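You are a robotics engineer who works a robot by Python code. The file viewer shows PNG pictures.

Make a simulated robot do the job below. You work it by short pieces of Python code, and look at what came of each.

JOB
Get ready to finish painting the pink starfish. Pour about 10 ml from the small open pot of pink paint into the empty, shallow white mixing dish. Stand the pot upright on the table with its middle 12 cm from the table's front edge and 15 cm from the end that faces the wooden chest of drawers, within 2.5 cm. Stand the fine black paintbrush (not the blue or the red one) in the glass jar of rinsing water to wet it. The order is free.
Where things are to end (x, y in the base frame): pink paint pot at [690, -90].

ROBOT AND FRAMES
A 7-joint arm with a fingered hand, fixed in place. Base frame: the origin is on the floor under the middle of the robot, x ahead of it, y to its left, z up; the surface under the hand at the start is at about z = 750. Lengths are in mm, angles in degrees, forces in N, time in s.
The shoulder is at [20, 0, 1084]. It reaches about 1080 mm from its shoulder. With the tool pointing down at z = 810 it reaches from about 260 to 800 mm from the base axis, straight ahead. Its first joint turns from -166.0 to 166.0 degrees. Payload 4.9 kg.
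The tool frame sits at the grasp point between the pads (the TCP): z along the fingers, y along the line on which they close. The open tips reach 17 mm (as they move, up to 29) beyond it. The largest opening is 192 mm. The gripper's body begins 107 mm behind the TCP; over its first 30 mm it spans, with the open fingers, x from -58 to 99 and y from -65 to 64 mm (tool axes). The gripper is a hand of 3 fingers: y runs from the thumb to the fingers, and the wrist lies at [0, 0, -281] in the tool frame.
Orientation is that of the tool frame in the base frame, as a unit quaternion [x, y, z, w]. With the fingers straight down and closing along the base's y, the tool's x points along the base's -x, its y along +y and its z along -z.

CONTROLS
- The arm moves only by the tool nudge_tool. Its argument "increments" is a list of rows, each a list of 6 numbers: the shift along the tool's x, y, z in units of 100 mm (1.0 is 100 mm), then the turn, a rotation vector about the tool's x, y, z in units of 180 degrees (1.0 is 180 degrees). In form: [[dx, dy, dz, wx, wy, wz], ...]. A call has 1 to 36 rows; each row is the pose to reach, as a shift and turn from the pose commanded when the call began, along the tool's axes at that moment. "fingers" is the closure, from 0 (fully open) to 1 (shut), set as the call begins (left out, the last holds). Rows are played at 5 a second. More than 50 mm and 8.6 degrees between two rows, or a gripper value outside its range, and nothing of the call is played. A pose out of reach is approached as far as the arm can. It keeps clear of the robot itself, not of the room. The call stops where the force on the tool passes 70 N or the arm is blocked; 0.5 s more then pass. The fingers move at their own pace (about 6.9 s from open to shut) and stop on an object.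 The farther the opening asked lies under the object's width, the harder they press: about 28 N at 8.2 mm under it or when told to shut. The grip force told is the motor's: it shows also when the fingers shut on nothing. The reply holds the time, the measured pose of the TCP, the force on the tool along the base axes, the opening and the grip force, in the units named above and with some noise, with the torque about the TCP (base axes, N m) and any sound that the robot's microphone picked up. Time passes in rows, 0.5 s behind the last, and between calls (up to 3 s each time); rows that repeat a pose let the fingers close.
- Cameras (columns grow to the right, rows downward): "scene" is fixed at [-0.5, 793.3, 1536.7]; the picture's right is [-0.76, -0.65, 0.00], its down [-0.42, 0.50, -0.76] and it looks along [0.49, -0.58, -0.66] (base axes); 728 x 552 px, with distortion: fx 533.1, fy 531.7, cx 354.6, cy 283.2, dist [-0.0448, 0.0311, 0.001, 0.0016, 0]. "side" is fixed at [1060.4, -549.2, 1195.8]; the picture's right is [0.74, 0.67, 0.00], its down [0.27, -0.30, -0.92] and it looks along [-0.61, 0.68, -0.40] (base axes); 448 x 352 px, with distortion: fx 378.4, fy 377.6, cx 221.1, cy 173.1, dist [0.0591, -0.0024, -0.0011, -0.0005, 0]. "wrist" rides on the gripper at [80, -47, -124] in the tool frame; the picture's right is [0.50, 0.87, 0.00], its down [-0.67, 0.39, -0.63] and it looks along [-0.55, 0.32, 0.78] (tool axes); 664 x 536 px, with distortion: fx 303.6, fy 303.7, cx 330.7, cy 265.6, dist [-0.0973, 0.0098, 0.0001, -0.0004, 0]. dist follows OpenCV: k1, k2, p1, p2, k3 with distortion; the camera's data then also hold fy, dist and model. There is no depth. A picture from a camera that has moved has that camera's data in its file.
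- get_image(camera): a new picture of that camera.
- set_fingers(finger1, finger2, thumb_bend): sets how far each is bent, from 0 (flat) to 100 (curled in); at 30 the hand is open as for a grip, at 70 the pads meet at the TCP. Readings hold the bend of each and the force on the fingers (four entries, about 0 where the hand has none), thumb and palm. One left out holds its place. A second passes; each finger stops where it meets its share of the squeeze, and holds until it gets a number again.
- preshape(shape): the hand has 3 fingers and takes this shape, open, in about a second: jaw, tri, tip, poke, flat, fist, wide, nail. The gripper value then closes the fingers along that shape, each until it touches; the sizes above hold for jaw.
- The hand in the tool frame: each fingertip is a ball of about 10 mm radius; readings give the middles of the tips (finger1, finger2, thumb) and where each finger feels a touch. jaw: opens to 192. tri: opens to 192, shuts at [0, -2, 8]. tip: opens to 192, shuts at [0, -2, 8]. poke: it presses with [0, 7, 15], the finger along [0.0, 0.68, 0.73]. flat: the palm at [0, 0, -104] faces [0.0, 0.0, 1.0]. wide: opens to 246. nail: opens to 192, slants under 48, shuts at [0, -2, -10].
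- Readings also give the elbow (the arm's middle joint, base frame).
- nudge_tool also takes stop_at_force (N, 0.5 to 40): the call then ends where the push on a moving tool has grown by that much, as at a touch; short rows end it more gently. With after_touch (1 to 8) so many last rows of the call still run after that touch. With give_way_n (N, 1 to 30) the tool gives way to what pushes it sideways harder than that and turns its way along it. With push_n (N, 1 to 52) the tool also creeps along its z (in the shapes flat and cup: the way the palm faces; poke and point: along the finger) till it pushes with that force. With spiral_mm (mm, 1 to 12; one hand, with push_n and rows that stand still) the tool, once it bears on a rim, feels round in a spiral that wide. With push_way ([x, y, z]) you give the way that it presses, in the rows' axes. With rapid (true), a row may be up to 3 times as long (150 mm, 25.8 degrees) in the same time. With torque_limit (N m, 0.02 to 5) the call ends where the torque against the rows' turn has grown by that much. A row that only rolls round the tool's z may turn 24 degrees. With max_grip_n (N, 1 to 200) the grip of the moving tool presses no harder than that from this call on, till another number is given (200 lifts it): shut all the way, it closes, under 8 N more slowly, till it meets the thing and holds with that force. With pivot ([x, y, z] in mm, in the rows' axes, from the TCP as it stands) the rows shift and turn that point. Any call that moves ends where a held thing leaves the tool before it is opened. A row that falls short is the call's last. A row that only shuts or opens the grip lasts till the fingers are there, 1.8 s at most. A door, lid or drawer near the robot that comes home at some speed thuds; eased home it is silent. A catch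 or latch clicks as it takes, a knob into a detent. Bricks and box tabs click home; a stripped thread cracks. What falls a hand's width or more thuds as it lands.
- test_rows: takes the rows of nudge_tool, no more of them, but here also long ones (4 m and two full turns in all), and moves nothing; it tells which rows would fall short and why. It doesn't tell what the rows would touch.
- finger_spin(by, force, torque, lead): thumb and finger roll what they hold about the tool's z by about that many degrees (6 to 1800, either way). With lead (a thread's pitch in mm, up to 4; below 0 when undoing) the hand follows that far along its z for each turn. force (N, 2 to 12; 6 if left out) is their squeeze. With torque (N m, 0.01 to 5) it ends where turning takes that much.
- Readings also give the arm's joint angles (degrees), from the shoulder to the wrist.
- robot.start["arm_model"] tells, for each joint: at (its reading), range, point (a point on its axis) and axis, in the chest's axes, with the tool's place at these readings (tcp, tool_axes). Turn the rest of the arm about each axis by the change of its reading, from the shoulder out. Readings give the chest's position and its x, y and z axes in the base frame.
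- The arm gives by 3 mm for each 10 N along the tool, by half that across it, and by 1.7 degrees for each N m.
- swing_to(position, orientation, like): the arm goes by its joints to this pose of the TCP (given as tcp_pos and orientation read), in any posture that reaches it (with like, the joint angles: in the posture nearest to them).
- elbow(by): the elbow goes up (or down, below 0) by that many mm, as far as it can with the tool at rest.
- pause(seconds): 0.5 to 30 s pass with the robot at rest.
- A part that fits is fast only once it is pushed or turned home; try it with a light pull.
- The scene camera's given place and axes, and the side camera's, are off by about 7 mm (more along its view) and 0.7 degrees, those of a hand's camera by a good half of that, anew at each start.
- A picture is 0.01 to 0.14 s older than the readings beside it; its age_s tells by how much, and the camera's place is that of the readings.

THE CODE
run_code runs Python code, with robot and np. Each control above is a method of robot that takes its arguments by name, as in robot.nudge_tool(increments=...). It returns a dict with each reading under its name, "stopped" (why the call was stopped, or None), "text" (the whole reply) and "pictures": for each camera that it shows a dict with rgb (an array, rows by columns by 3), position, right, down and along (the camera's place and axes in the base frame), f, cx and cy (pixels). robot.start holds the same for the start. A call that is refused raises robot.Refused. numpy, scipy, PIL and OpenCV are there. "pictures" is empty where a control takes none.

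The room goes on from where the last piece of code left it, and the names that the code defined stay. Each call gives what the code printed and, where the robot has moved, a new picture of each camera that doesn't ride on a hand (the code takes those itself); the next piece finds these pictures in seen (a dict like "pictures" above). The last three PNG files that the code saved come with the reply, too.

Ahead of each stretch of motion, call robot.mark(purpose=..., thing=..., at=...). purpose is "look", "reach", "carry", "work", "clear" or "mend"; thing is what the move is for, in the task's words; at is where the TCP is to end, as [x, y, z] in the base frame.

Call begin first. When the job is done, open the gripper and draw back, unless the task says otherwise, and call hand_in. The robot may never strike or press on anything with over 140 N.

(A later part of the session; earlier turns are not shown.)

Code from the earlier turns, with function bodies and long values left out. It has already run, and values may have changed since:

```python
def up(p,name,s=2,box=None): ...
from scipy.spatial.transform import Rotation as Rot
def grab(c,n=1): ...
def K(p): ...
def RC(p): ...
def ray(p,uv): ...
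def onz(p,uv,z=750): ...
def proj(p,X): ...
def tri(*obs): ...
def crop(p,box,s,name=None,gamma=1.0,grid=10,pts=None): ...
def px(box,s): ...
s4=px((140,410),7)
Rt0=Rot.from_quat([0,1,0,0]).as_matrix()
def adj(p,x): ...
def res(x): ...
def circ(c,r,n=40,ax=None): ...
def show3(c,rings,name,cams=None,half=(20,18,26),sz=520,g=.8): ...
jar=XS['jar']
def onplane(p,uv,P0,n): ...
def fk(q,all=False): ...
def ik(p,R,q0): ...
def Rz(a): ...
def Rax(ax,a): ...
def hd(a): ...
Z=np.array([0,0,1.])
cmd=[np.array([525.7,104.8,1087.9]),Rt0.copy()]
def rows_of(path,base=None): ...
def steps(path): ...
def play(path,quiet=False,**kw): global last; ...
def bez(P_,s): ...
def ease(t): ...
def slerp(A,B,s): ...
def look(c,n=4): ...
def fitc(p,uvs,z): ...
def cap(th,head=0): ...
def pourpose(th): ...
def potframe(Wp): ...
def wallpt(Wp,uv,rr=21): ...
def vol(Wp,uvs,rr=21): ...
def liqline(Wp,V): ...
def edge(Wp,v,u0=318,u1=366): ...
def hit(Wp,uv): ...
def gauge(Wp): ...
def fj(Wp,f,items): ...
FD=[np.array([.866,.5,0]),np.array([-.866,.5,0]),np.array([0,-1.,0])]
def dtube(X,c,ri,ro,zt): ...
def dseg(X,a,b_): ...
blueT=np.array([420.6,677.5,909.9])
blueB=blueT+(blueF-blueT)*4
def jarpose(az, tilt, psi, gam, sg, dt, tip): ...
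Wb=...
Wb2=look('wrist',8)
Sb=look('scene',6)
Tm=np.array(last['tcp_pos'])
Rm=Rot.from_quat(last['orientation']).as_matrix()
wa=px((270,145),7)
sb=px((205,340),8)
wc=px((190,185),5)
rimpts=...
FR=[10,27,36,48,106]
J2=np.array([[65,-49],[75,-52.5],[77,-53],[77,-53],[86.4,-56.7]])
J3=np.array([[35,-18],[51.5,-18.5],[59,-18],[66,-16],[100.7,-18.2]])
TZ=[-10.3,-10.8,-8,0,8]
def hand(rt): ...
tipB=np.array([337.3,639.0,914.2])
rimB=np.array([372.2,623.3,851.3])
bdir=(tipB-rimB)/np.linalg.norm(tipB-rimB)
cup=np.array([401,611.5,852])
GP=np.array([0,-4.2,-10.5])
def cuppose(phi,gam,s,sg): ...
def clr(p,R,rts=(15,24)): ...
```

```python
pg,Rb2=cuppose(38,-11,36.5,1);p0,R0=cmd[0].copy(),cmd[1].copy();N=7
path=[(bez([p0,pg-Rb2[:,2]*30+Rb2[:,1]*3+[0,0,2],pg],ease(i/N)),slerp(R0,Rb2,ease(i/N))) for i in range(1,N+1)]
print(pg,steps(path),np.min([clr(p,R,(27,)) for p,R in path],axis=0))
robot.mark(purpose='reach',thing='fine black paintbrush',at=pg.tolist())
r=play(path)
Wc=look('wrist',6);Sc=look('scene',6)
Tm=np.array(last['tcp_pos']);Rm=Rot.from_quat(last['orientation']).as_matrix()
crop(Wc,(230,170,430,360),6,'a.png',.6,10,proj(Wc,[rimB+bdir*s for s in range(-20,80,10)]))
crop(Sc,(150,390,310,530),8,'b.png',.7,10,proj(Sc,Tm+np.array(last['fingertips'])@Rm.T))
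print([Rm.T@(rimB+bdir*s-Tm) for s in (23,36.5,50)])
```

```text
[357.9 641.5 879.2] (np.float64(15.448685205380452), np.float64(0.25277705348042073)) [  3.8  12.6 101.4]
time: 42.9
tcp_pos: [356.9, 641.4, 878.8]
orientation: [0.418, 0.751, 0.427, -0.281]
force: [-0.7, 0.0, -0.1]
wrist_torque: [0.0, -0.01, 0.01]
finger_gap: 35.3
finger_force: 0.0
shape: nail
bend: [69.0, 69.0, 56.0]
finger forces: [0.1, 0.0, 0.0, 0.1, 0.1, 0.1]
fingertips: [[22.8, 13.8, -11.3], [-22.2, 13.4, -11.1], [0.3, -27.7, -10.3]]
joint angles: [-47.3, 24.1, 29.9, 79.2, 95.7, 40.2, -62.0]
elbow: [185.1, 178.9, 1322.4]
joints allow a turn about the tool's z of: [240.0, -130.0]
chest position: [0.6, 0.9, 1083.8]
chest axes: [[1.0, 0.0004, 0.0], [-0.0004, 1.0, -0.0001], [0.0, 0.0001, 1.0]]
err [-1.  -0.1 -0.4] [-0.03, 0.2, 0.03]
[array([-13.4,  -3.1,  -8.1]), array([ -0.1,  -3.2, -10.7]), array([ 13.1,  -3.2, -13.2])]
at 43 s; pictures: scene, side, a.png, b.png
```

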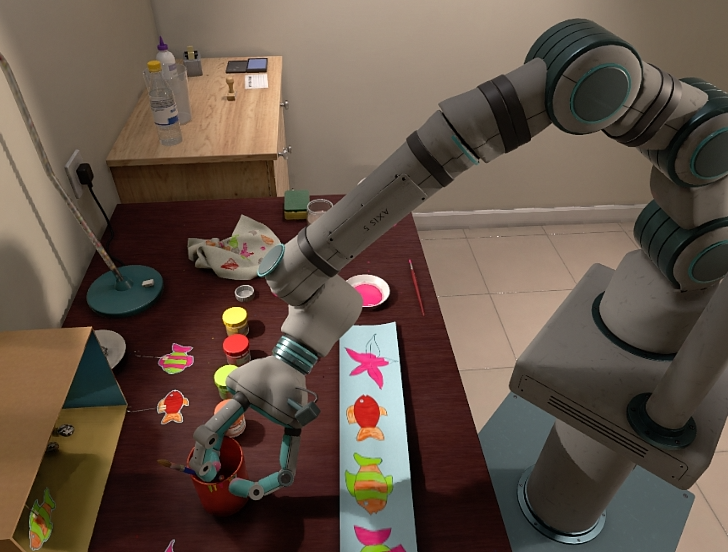

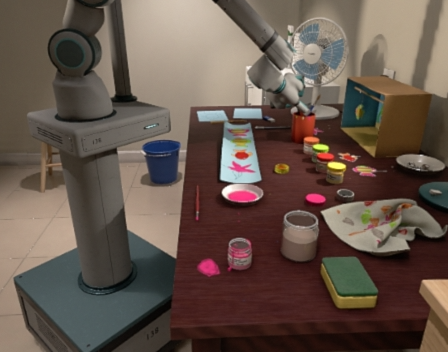

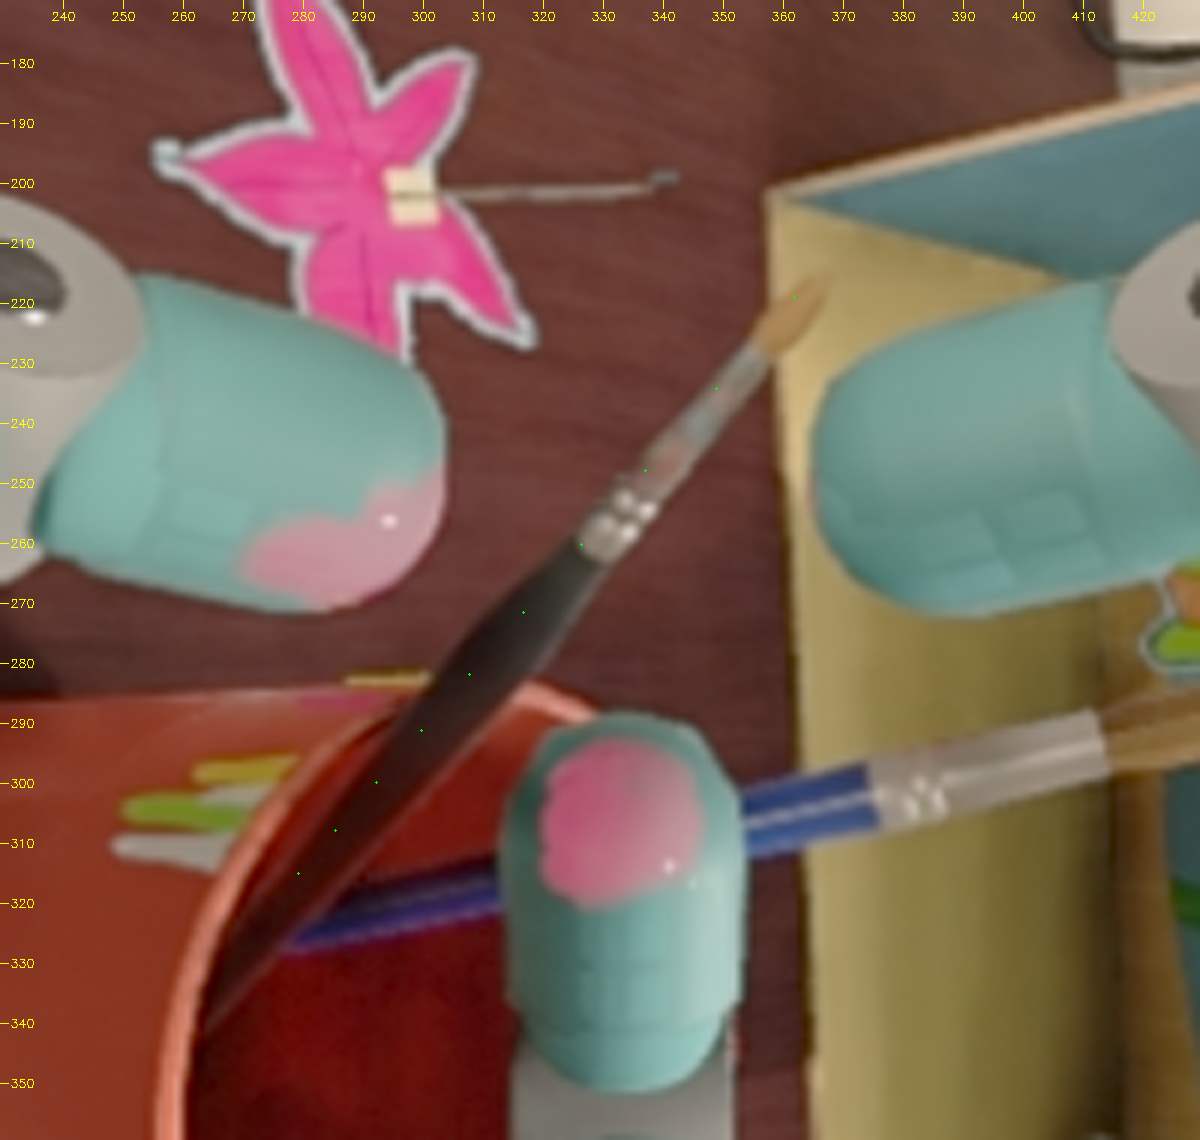

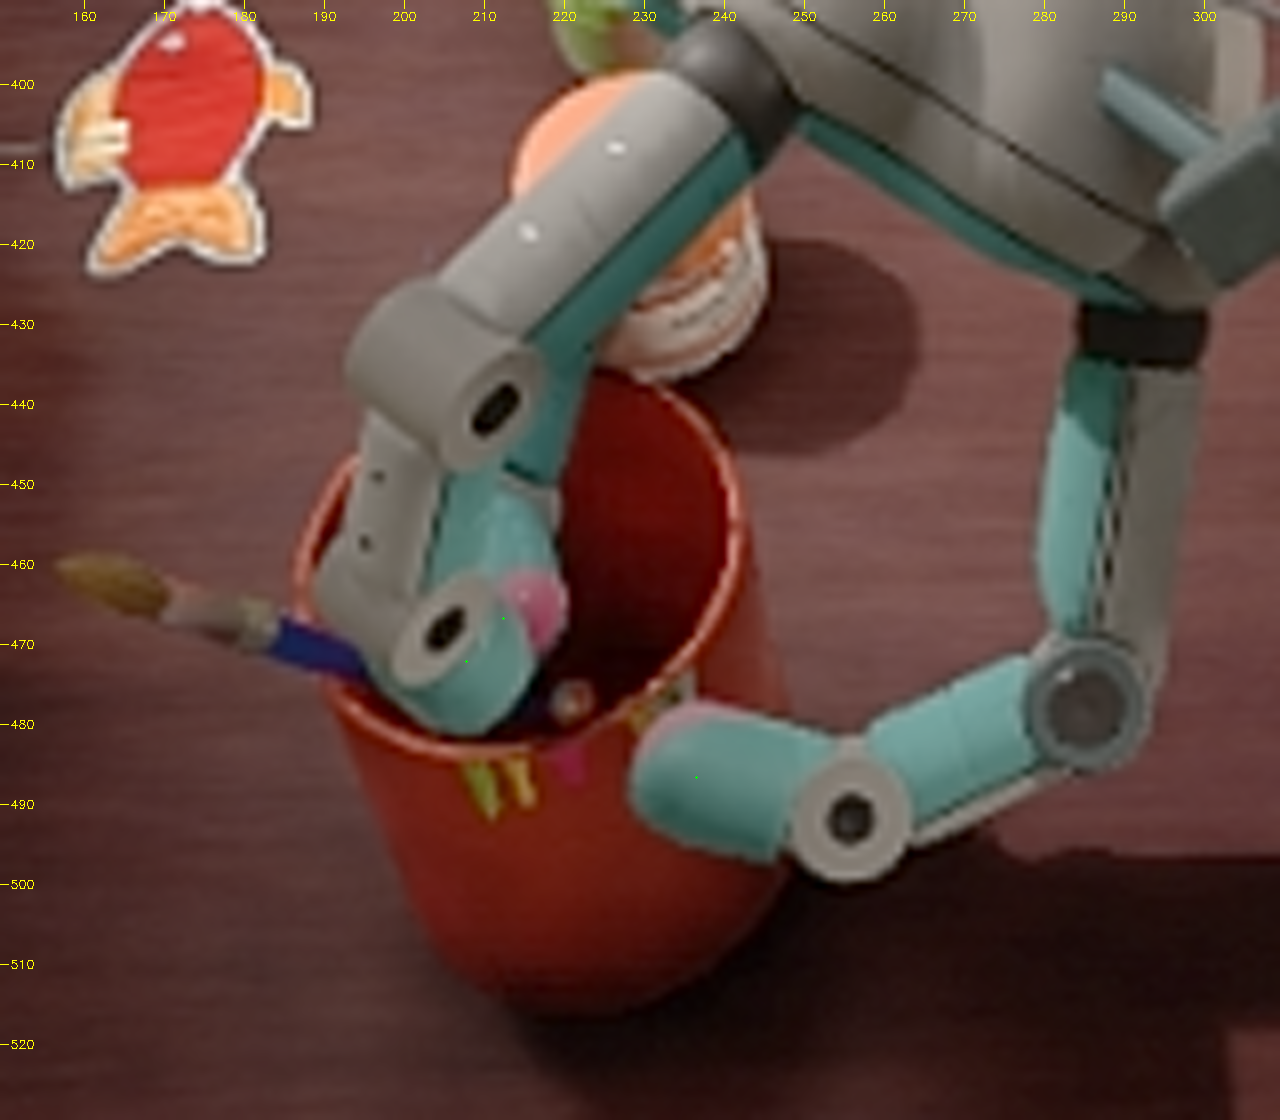

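```python
robot.mark(purpose='reach',thing='fine black paintbrush',at=pg.tolist())
r=play([(pg,Rb2)]*2,fingers=1.0,max_grip_n=6)
Wd=look('wrist',6);Sd=look('scene',6)
Tm=np.array(last['tcp_pos']);Rm=Rot.from_quat(last['orientation']).as_matrix()
crop(Wd,(230,170,430,360),6,'a.png',.6,10,proj(Wd,[rimB+bdir*s for s in range(-20,80,10)]))
crop(Sd,(150,420,290,530),8,'b.png',.7,10,proj(Sd,Tm+np.array(last['fingertips'])@Rm.T))
```

```text
time: 44.9
tcp_pos: [357.0, 641.2, 878.7]
orientation: [0.418, 0.75, 0.427, -0.282]
force: [-0.3, -0.2, -0.6]
mean force: [0.26, -0.08, 0.0]
wrist_torque: [0.02, 0.05, -0.01]
finger_gap: 2.0
finger_force: 6.2
shape: nail
bend: [75.0, 74.0, 63.0]
finger forces: [7.9, 7.2, 0.0, 0.1, 8.7, 0.0]
fingertips: [[7.8, 6.2, -9.5], [-8.8, 6.7, -10.0], [-0.1, -11.4, -9.3]]
touch: [[5.0, -0.2, -5.2], [-4.1, 1.6, -3.4], [-2.6, -4.9, -1.8]]
joint angles: [-47.2, 24.1, 29.9, 79.3, 95.8, 40.2, -62.1]
elbow: [185.1, 178.9, 1322.4]
joints allow a turn about the tool's z of: [240.0, -130.0]
chest position: [0.6, 0.9, 1083.8]
chest axes: [[1.0, 0.0004, 0.0], [-0.0004, 1.0, -0.0001], [0.0, 0.0001, 1.0]]
err [-0.9 -0.3 -0.5] [0.06, 0.32, 0.03]
at 45 s; pictures: scene, side, a.png, b.png
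```

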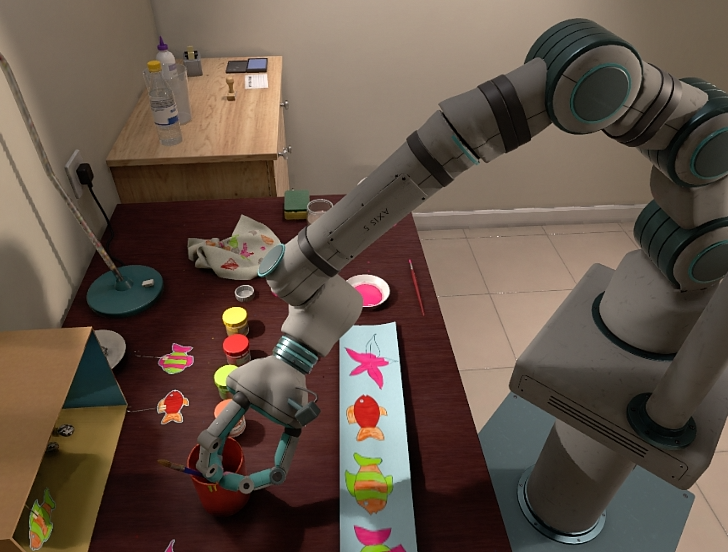

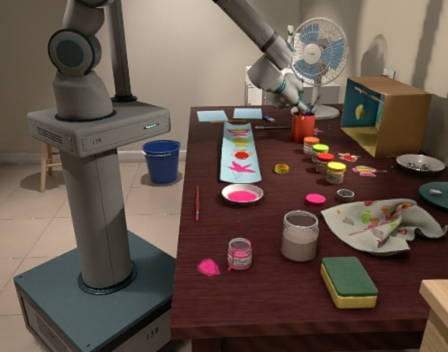

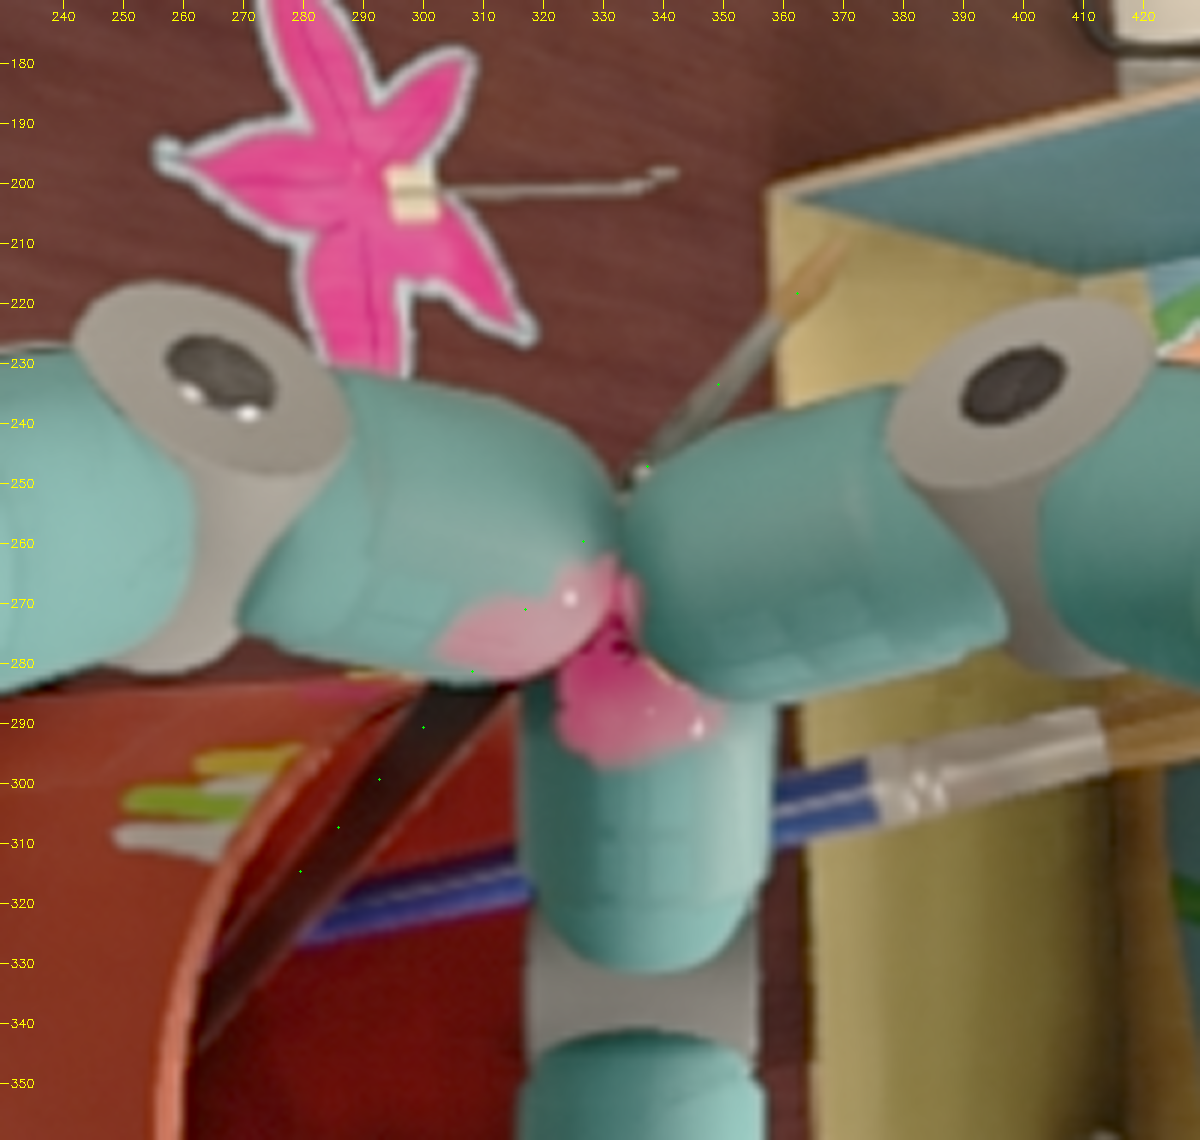

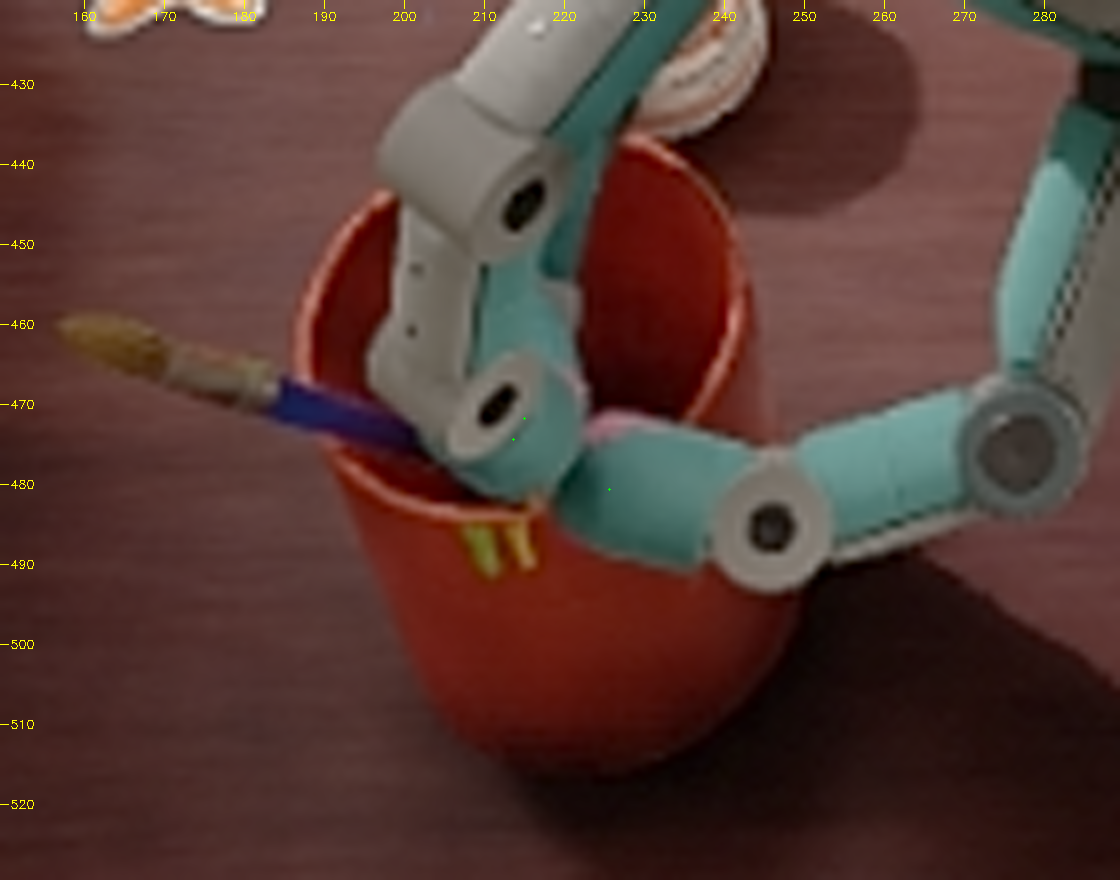

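```python
We=look('wrist',4);Se=look('scene',4)
print('creep',np.abs(We['rgb'][205:345,255:375]-Wd['rgb'][205:345,255:375]).mean())
wd=px((230,170),6);sd=px((150,420),8)
X,e=tri((Sd,sd(538,503)),(Wd,wd(846,237)));print('tip in tool',Rm.T@(X-Tm),e)
Rl=Rz(107-180)@Rt0
Rl1=Rl@Rax([0,1,0],-8)   # lean so that the brush lies level
print('brush dir at laying',(Rl1@Rb2.T@bdir).round(3).tolist())
A1=np.array([610,203,751.]);H1=A1+[-15,25,165];p0,R0=cmd[0].copy(),cmd[1].copy()
upd=np.array([-.2,.09,.975]);P1=p0+upd*108
def curve(s):
    return p0+upd*108*s/.2 if s<.2 else bez([P1,P1+upd*60,H1+[-70,130,150],H1],(s-.2)/.8)
ss=np.linspace(0,1,600);C=np.array([curve(s) for s in ss]);arc=np.r_[0,np.cumsum(np.linalg.norm(np.diff(C,axis=0),axis=1))]
v=np.array([4,9,15,20,24,25,25,26,28,32,36,38,38,38,38,38,38,36,34,30,26,21,15,9,4.]);d_=np.cumsum(v)/v.sum()*arc[-1];N=len(v)
path=[(curve(np.interp(d,arc,ss)),slerp(R0,Rl1,ease((i-6)/(N-7)))) for i,d in enumerate(d_)]
footT=R0.T@(tipB-bdir*188-p0);tipT=R0.T@(tipB-p0)
for p,R in path[:14]:
    Xb=p+np.linspace(footT,tipT,30)@R.T;print(Xb[0],round(dtube(Xb,cup,36.5,39.3,852).min(),1),round(dseg(Xb,blueT,blueB).min(),1),clr(p,R,(11,)))
print(steps(path));t=robot.test_rows(increments=rows_of(path))['text'];print(t)
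```

```text
creep 1.491276455026455
tip in tool [35.6 -1.5 -9.6] [array([-0.6, -1. ]), array([-2.5, -2.2])]
brush dir at laying [-0.292, 0.955, 0.052]
[425.6 599.3 757.5] 6.1 7.4 [ 11.7  18.7 111.8]
[423.8 600.1 766.3] 8.6 9.7 [ 20.6  23.8 120.6]
[420.8 601.4 780.9] 13.2 13.4 [ 35.5  32.6 135.3]
[416.8 603.2 800.4] 18.7 18.3 [ 55.2  44.4 154.8]
[412.  605.4 823.9] 23.9 24.2 [ 78.1  58.7 178.2]
[407.  607.7 848.3] 29.4 30.3 [102.2  74.  202.6]
[405.7 604.5 871.9] 34.4 43.2 [125.8  92.4 226.2]
[416.3 584.2 886.3] 34.6 69.4 [139.7 108.9 240.7]
[430.  557.1 895.9] 49.2 100.4 [148.9 126.5 249.8]
[446.2 523.9 903.9] 78.8 136.4 [156.5 148.1 256.5]
[464.5 485.2 910.8] 117.7 174.4 [168.3 170.7 261.3]
[483.7 443.4 916.8] 157.7 209.4 [182.6 195.7 264.1]
[502.6 400.8 922.1] 193.5 237.1 [196.7 220.2 264.9]
[521.  358.2 926.8] 223.2 258.8 [214.2 244.4 263.9]
(np.float64(38.01824909425234), np.float64(5.851017238565209))
every row is in reach
fingertips at the last pose, as now bent (base frame): [[598.0, 239.0, 925.0], [603.0, 224.0, 927.0], [583.0, 226.0, 926.0]]
at 45 s; pictures: scene, side
```

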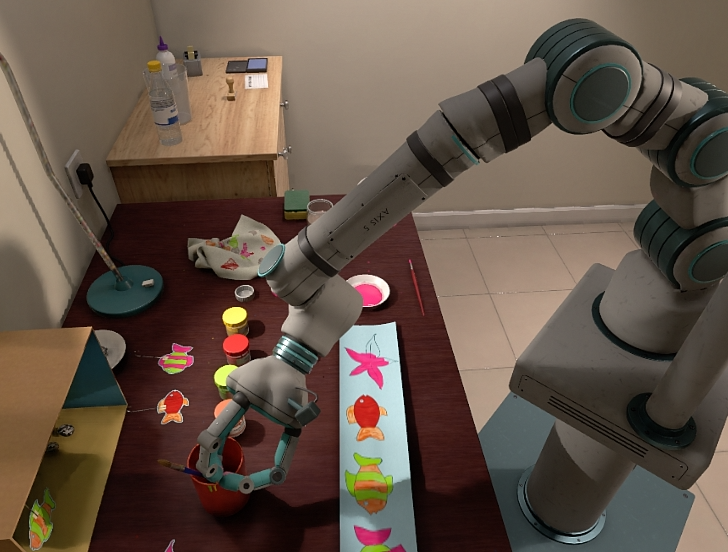

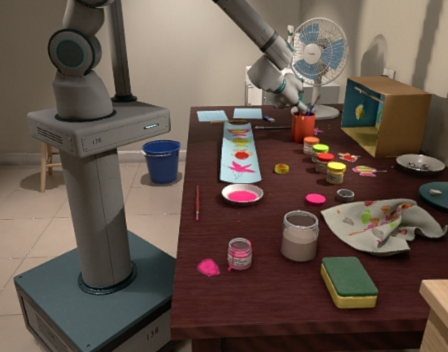

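```python
robot.mark(purpose='carry',thing='fine black paintbrush',at=(A1+[0,0,3]).tolist())
r=play(path)
Wf=look('wrist',6);Sf=look('scene',6);Df=look('side',6)
Tm=np.array(last['tcp_pos']);Rm=Rot.from_quat(last['orientation']).as_matrix()
Xb=Tm+np.linspace(footT,tipT,12)@Rm.T
crop(Wf,(190,170,430,420),5,'a.png',.7,20,proj(Wf,Xb))
def autobox(p,X,m=25):
    uv=proj(p,X);H_,W_=p['rgb'].shape[:2];return (int(max(uv[:,0].min()-m,0)),int(max(uv[:,1].min()-m,0)),int(min(uv[:,0].max()+m,W_)),int(min(uv[:,1].max()+m,H_)))
bS=autobox(Sf,Xb);bD=autobox(Df,Xb);print(bS,bD)
crop(Sf,bS,9,'b.png',.7,10,proj(Sf,Xb));crop(Df,bD,9,'c.png',.7,10,proj(Df,Xb))
```

```text
time: 50.3
tcp_pos: [594.0, 228.0, 917.1]
orientation: [0.592, 0.803, -0.039, 0.057]
force: [-0.4, -0.3, -0.4]
wrist_torque: [0.0, 0.0, -0.01]
finger_gap: 1.9
finger_force: 6.4
shape: nail
bend: [75.0, 74.0, 63.0]
finger forces: [0.0, 8.2, 0.1, 0.0, 8.4, 0.1]
fingertips: [[7.8, 6.2, -9.5], [-8.8, 6.7, -10.0], [-0.1, -11.4, -9.3]]
touch: [-, [-5.2, 1.8, -3.5], [-2.1, -4.9, -2.8]]
joint angles: [-31.4, 25.9, 14.2, 79.2, -8.6, 62.7, 18.5]
elbow: [212.8, 117.8, 1358.2]
joints allow a turn about the tool's z of: [150.0, -190.0]
chest position: [0.6, 0.9, 1083.8]
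chest axes: [[1.0, 0.0004, -0.0001], [-0.0004, 1.0, -0.0001], [0.0001, 0.0001, 1.0]]
err [-1.   0.   1.1] [0.16, -0.24, 0.22]
(269, 178, 361, 274) (247, 97, 320, 174)
at 50 s; pictures: scene, side, a.png, b.png, c.png
```

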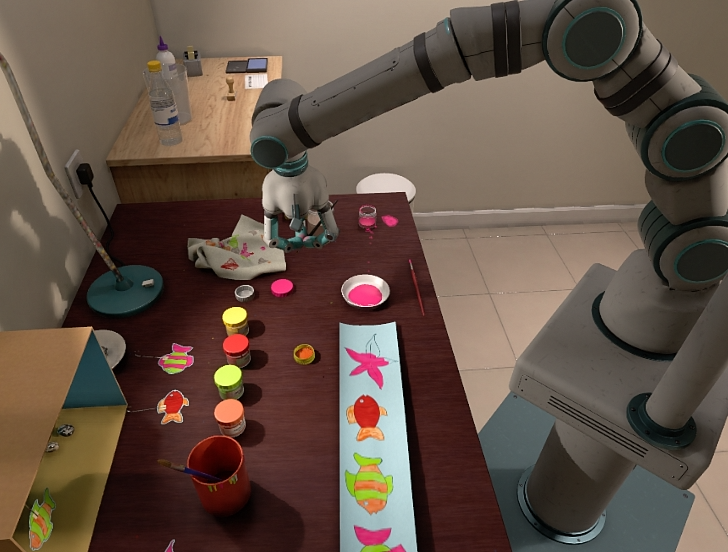

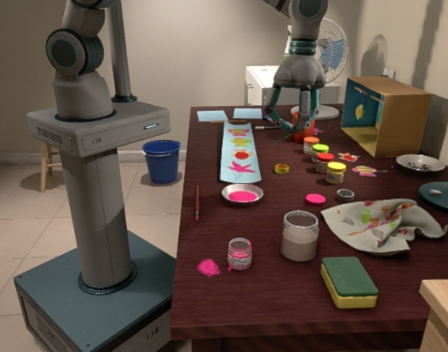

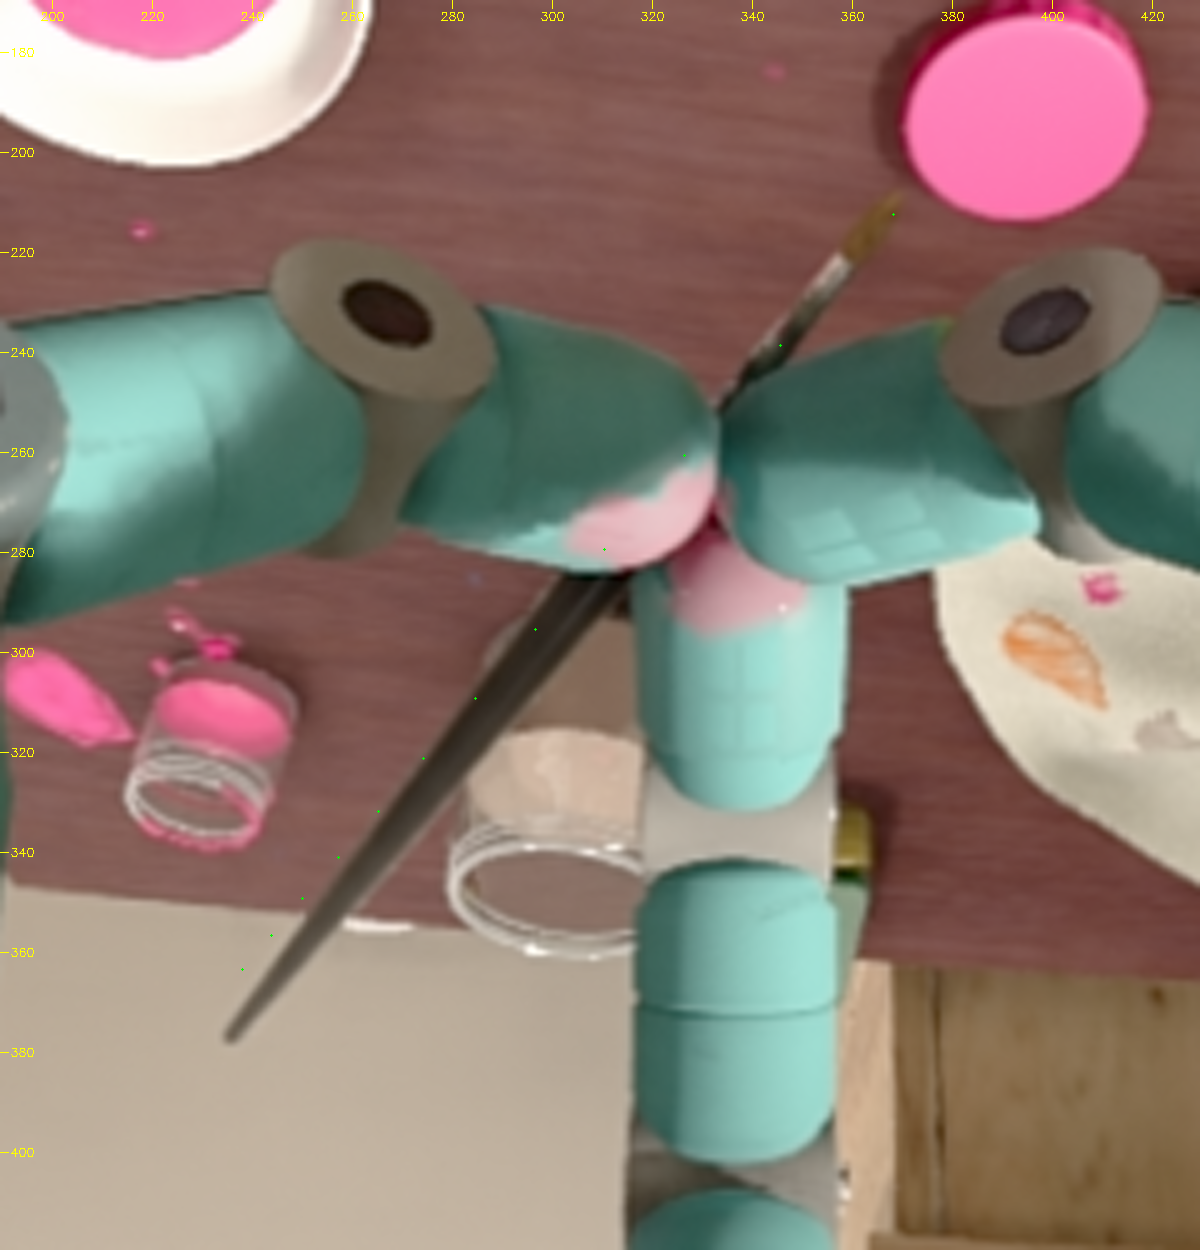

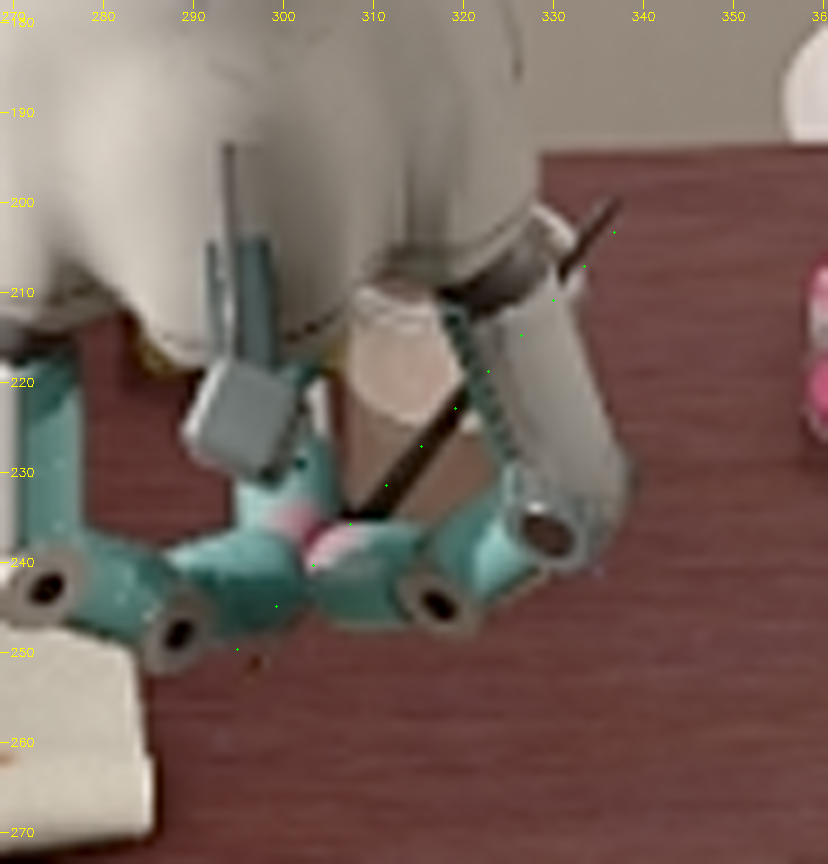

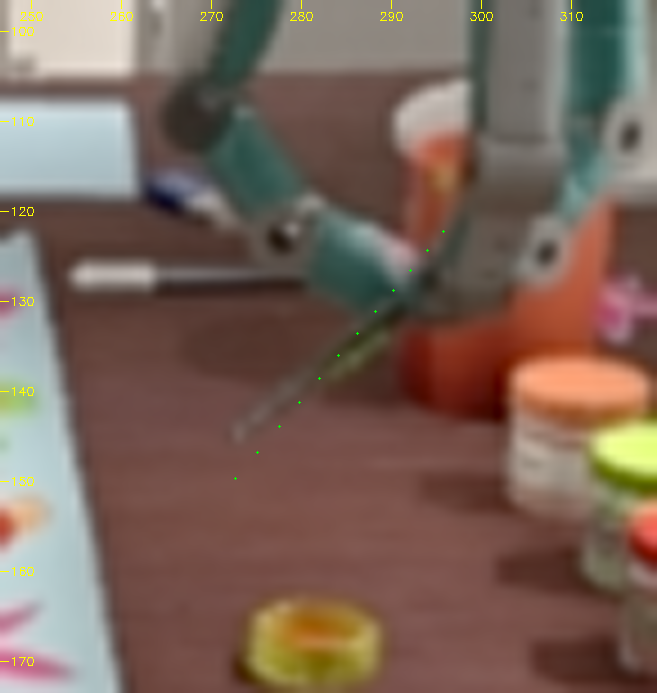

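```python
wf=px((190,170),5);sf=px(bS,9);df=px(bD,9)
E,e=tri((Wf,wf(229,1041)),(Sf,sf(621,198)),(Df,df(235,437)));print(E,Rm.T@(E-Tm),e)
T_,e=tri((Wf,wf(899,196)),(Sf,sf(246,676)));print(T_,Rm.T@(T_-Tm),e,np.linalg.norm(E-T_))
# line from planes of the wrist and side views
def plane(p,a,b_):
    n=np.cross(ray(p,a),ray(p,b_));return n/np.linalg.norm(n),p['position']
nD,oD=plane(Df,df(235,437),df(385,322))
for a in [(899,196),(600,578),(229,1041)]:
    X=onplane(Wf,wf(*a),oD,nD);print(X,Rm.T@(X-Tm))
```

```text
[634.3  83.2 930. ] [-150.6   -4.3    7.9] [array([-1.3, -1.9]), array([-0.5, -0.7]), array([0.1, 0. ])]
[582.7 259.6 918.3] [33.1 -1.4 -5.9] [array([-2.7, -0.6]), array([-0.6, -0.1])] 184.22996185677982
[583.2 260.7 919.2] [33.8 -0.6 -6.9]
[599.2 207.7 923.2] [-21.6  -1.   -3.1]
[635.4  84.1 931.4] [-150.3   -3.     6.4]
at 50 s; pictures: none, as the robot has not moved
```

```python
Rl1=Rl@Rax([0,1,0],-3.8);A1=np.array([610,203,752.3]);p0,R0=cmd[0].copy(),cmd[1].copy()
v=np.array([6,16,25,29,28,23,17,11,7,4,2.]);s_=np.cumsum(v)/v.sum()
path=[(bez([p0,A1+[0,0,80],A1],s),slerp(R0,Rl1,min(1,s*1.3))) for s in s_]
robot.mark(purpose='carry',thing='fine black paintbrush',at=A1.tolist())
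r=play(path)
Wg=look('wrist',4);Dg=look('side',4);crop(Wg,(190,170,430,420),4,'b.png',.6,20)
if not r['stopped'] and abs(r['force'][2])<10:
    bd=Rl1@np.array([-184.5,-2.5,14.5]);bd[2]=0;bd/=np.linalg.norm(bd)
    A2=A1+bd*106+Rl[:,1]*2.5;A2[2]=765
    path=[(A1,Rl1)]*3+[(bez([A1,A1+[0,0,22],A2+[0,0,6]-bd*30,A2],ease(i/8)),slerp(Rl1,Rl,ease(i/8))) for i in range(1,9)]
    robot.mark(purpose='reach',thing='handle of the fine black paintbrush',at=[A2[0],A2[1],751])
    r=play(path,fingers=0.85)
Wh=look('wrist',6);Sh=look('scene',6);Dh=look('side',6)
crop(Wh,(0,0,664,536),2,'a.png',.7,50);crop(Dh,(240,160,340,240),10,'c.png',.6)
```

```text
STOPPED stopped in row 11: the held thing left the tool; the commanded pose is now the measured one
time: 53.1
tcp_pos: [608.8, 205.1, 753.5]
orientation: [0.595, 0.803, -0.019, 0.028]
force: [-0.4, 0.5, -0.4]
wrist_torque: [0.01, -0.02, -0.04]
finger_gap: 1.3
finger_force: 6.3
shape: nail
bend: [75.0, 75.0, 92.0]
finger forces: [0.0, 0.0, 0.1, 0.1, 0.1, 0.0]
fingertips: [[8.6, 4.0, -11.6], [-8.6, 4.9, -11.0], [0.1, -9.7, -11.5]]
joint angles: [-27.1, 37.4, 20.1, 76.2, -5.2, 46.9, 13.6]
elbow: [274.4, 128.8, 1292.5]
joints allow a turn about the tool's z of: [150.0, -180.0]
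chest position: [0.6, 0.9, 1083.8]
chest axes: [[1.0, 0.0004, -0.0001], [-0.0004, 1.0, -0.0001], [0.0001, 0.0001, 1.0]]
stopped in row 11: the held thing left the tool; the commanded pose is now the measured one
err [0. 0. 0.] [0.0, 0.0, 0.0]
at 53 s; pictures: scene, side, b.png, a.png, c.png
```

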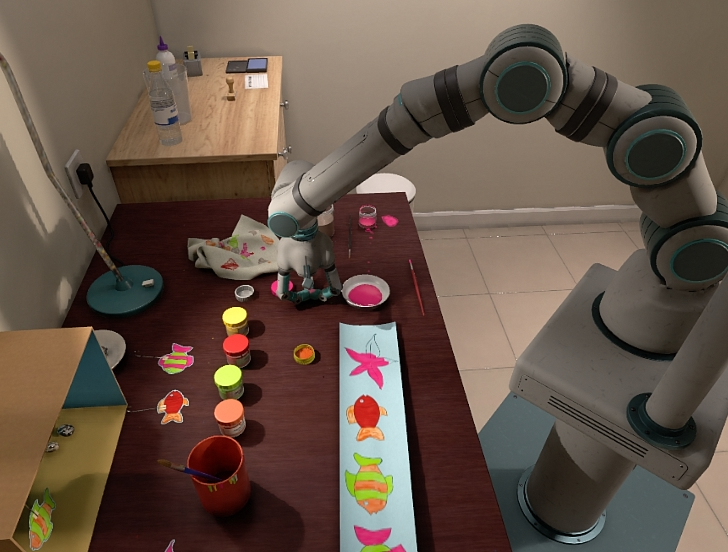

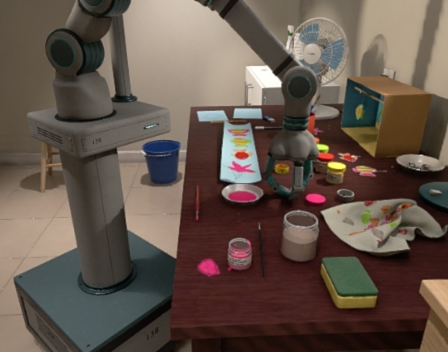

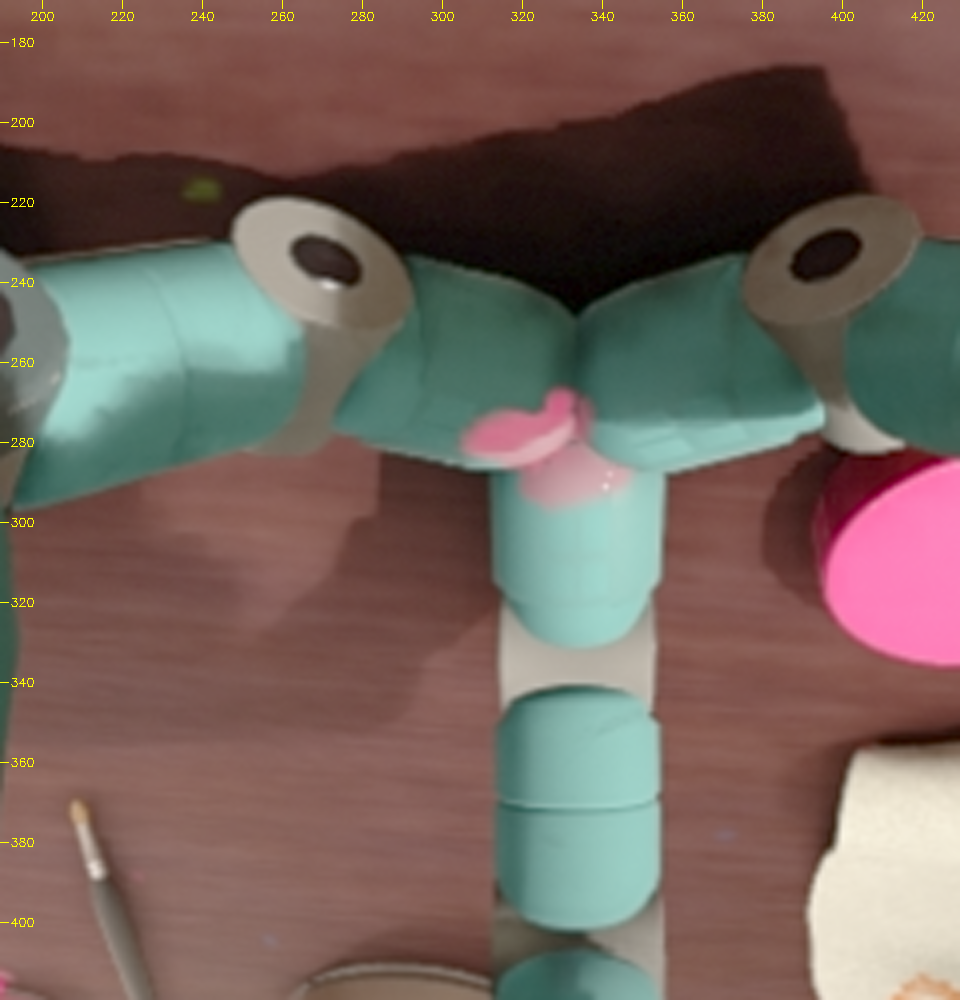

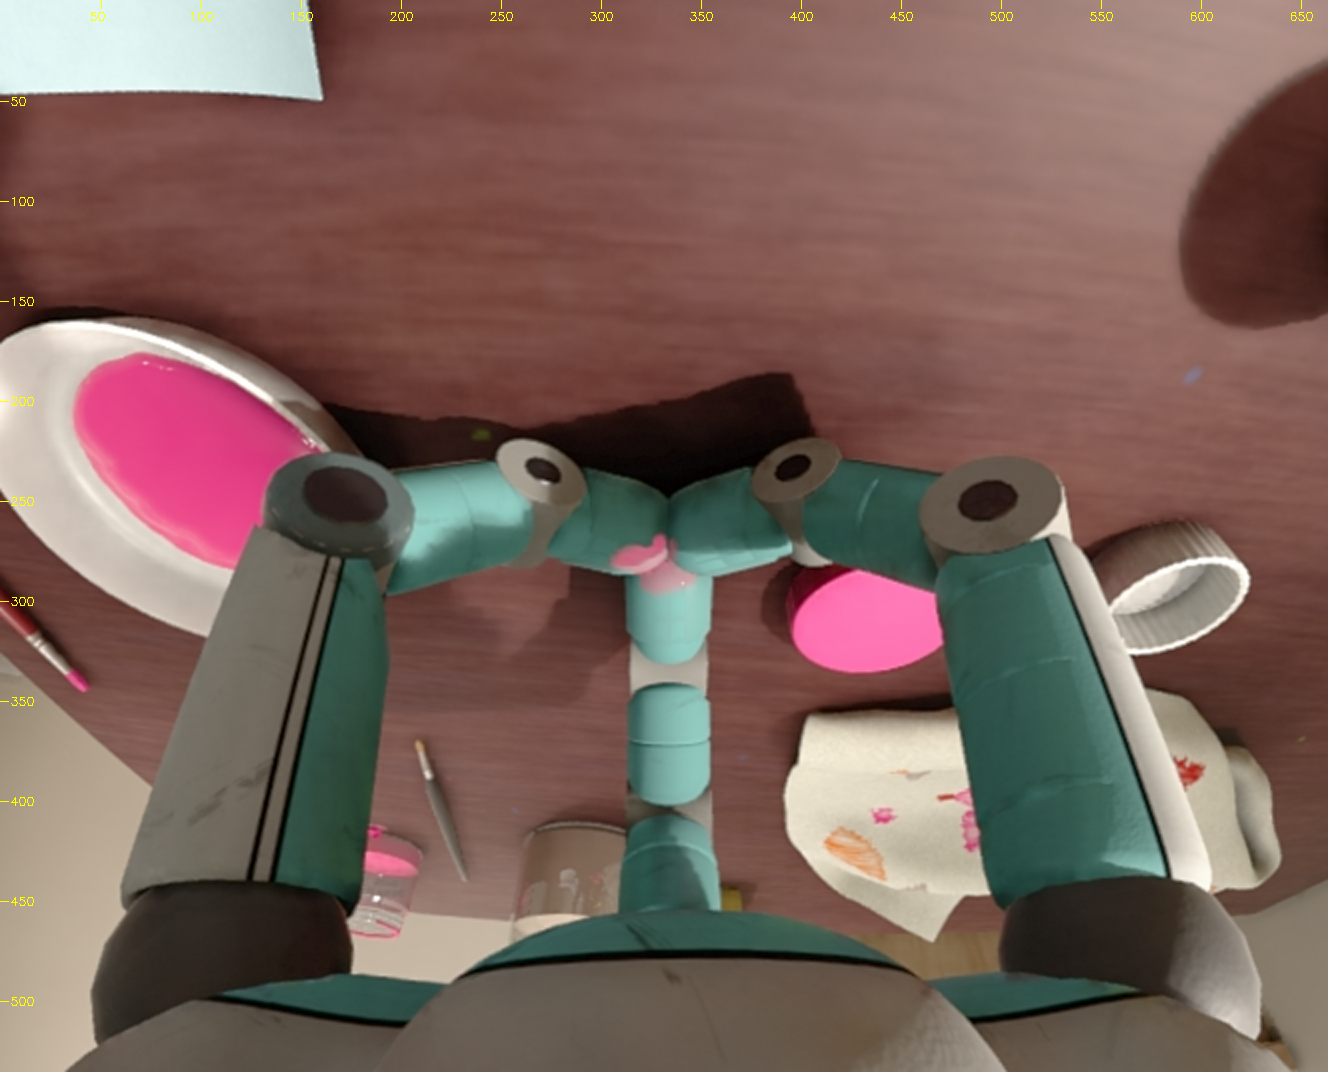

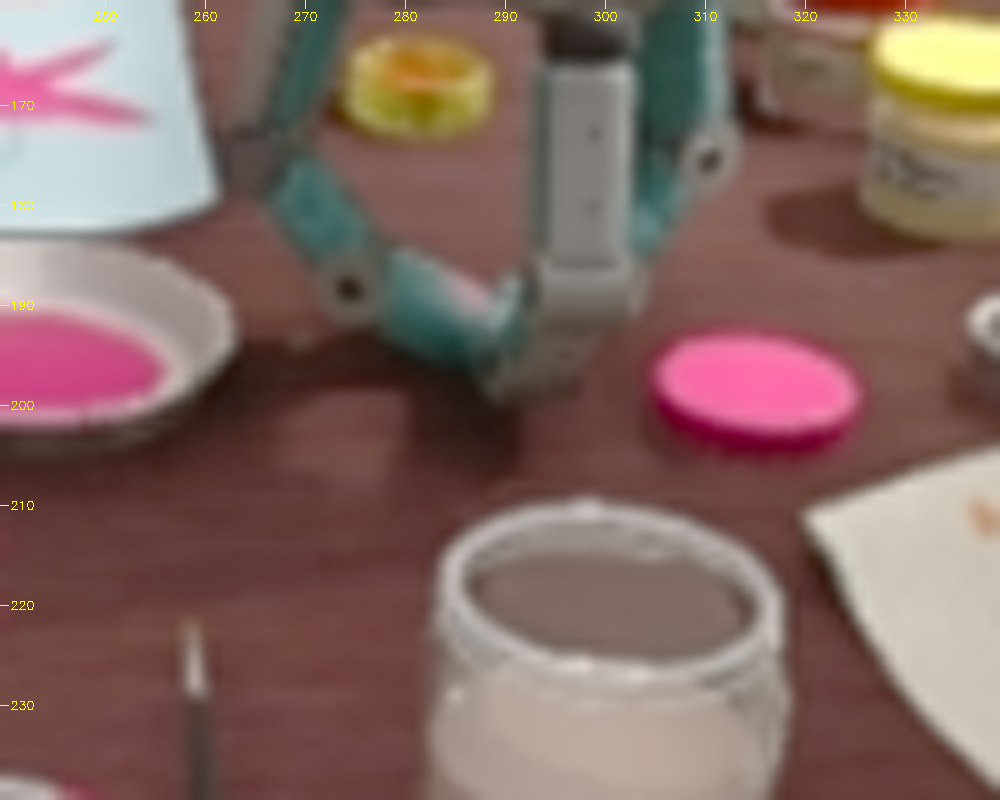

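```python
Wi=look('wrist',6);Si=look('scene',8);Di=look('side',8)
crop(Si,(295,190,405,290),10,'a.png',.55,10,np.vstack([proj(Si,circ(jar,31)),proj(Si,circ([690.5,-90.5,793],20.5))]))
crop(Di,(215,200,325,290),11,'b.png',.55,10,np.vstack([proj(Di,circ(jar,31)),proj(Di,circ([690.5,-90.5,793],20.5))]))
crop(Wi,(170,355,290,475),8,'c.png',.6)
```

```text
at 53 s; pictures: a.png, b.png, c.png
```

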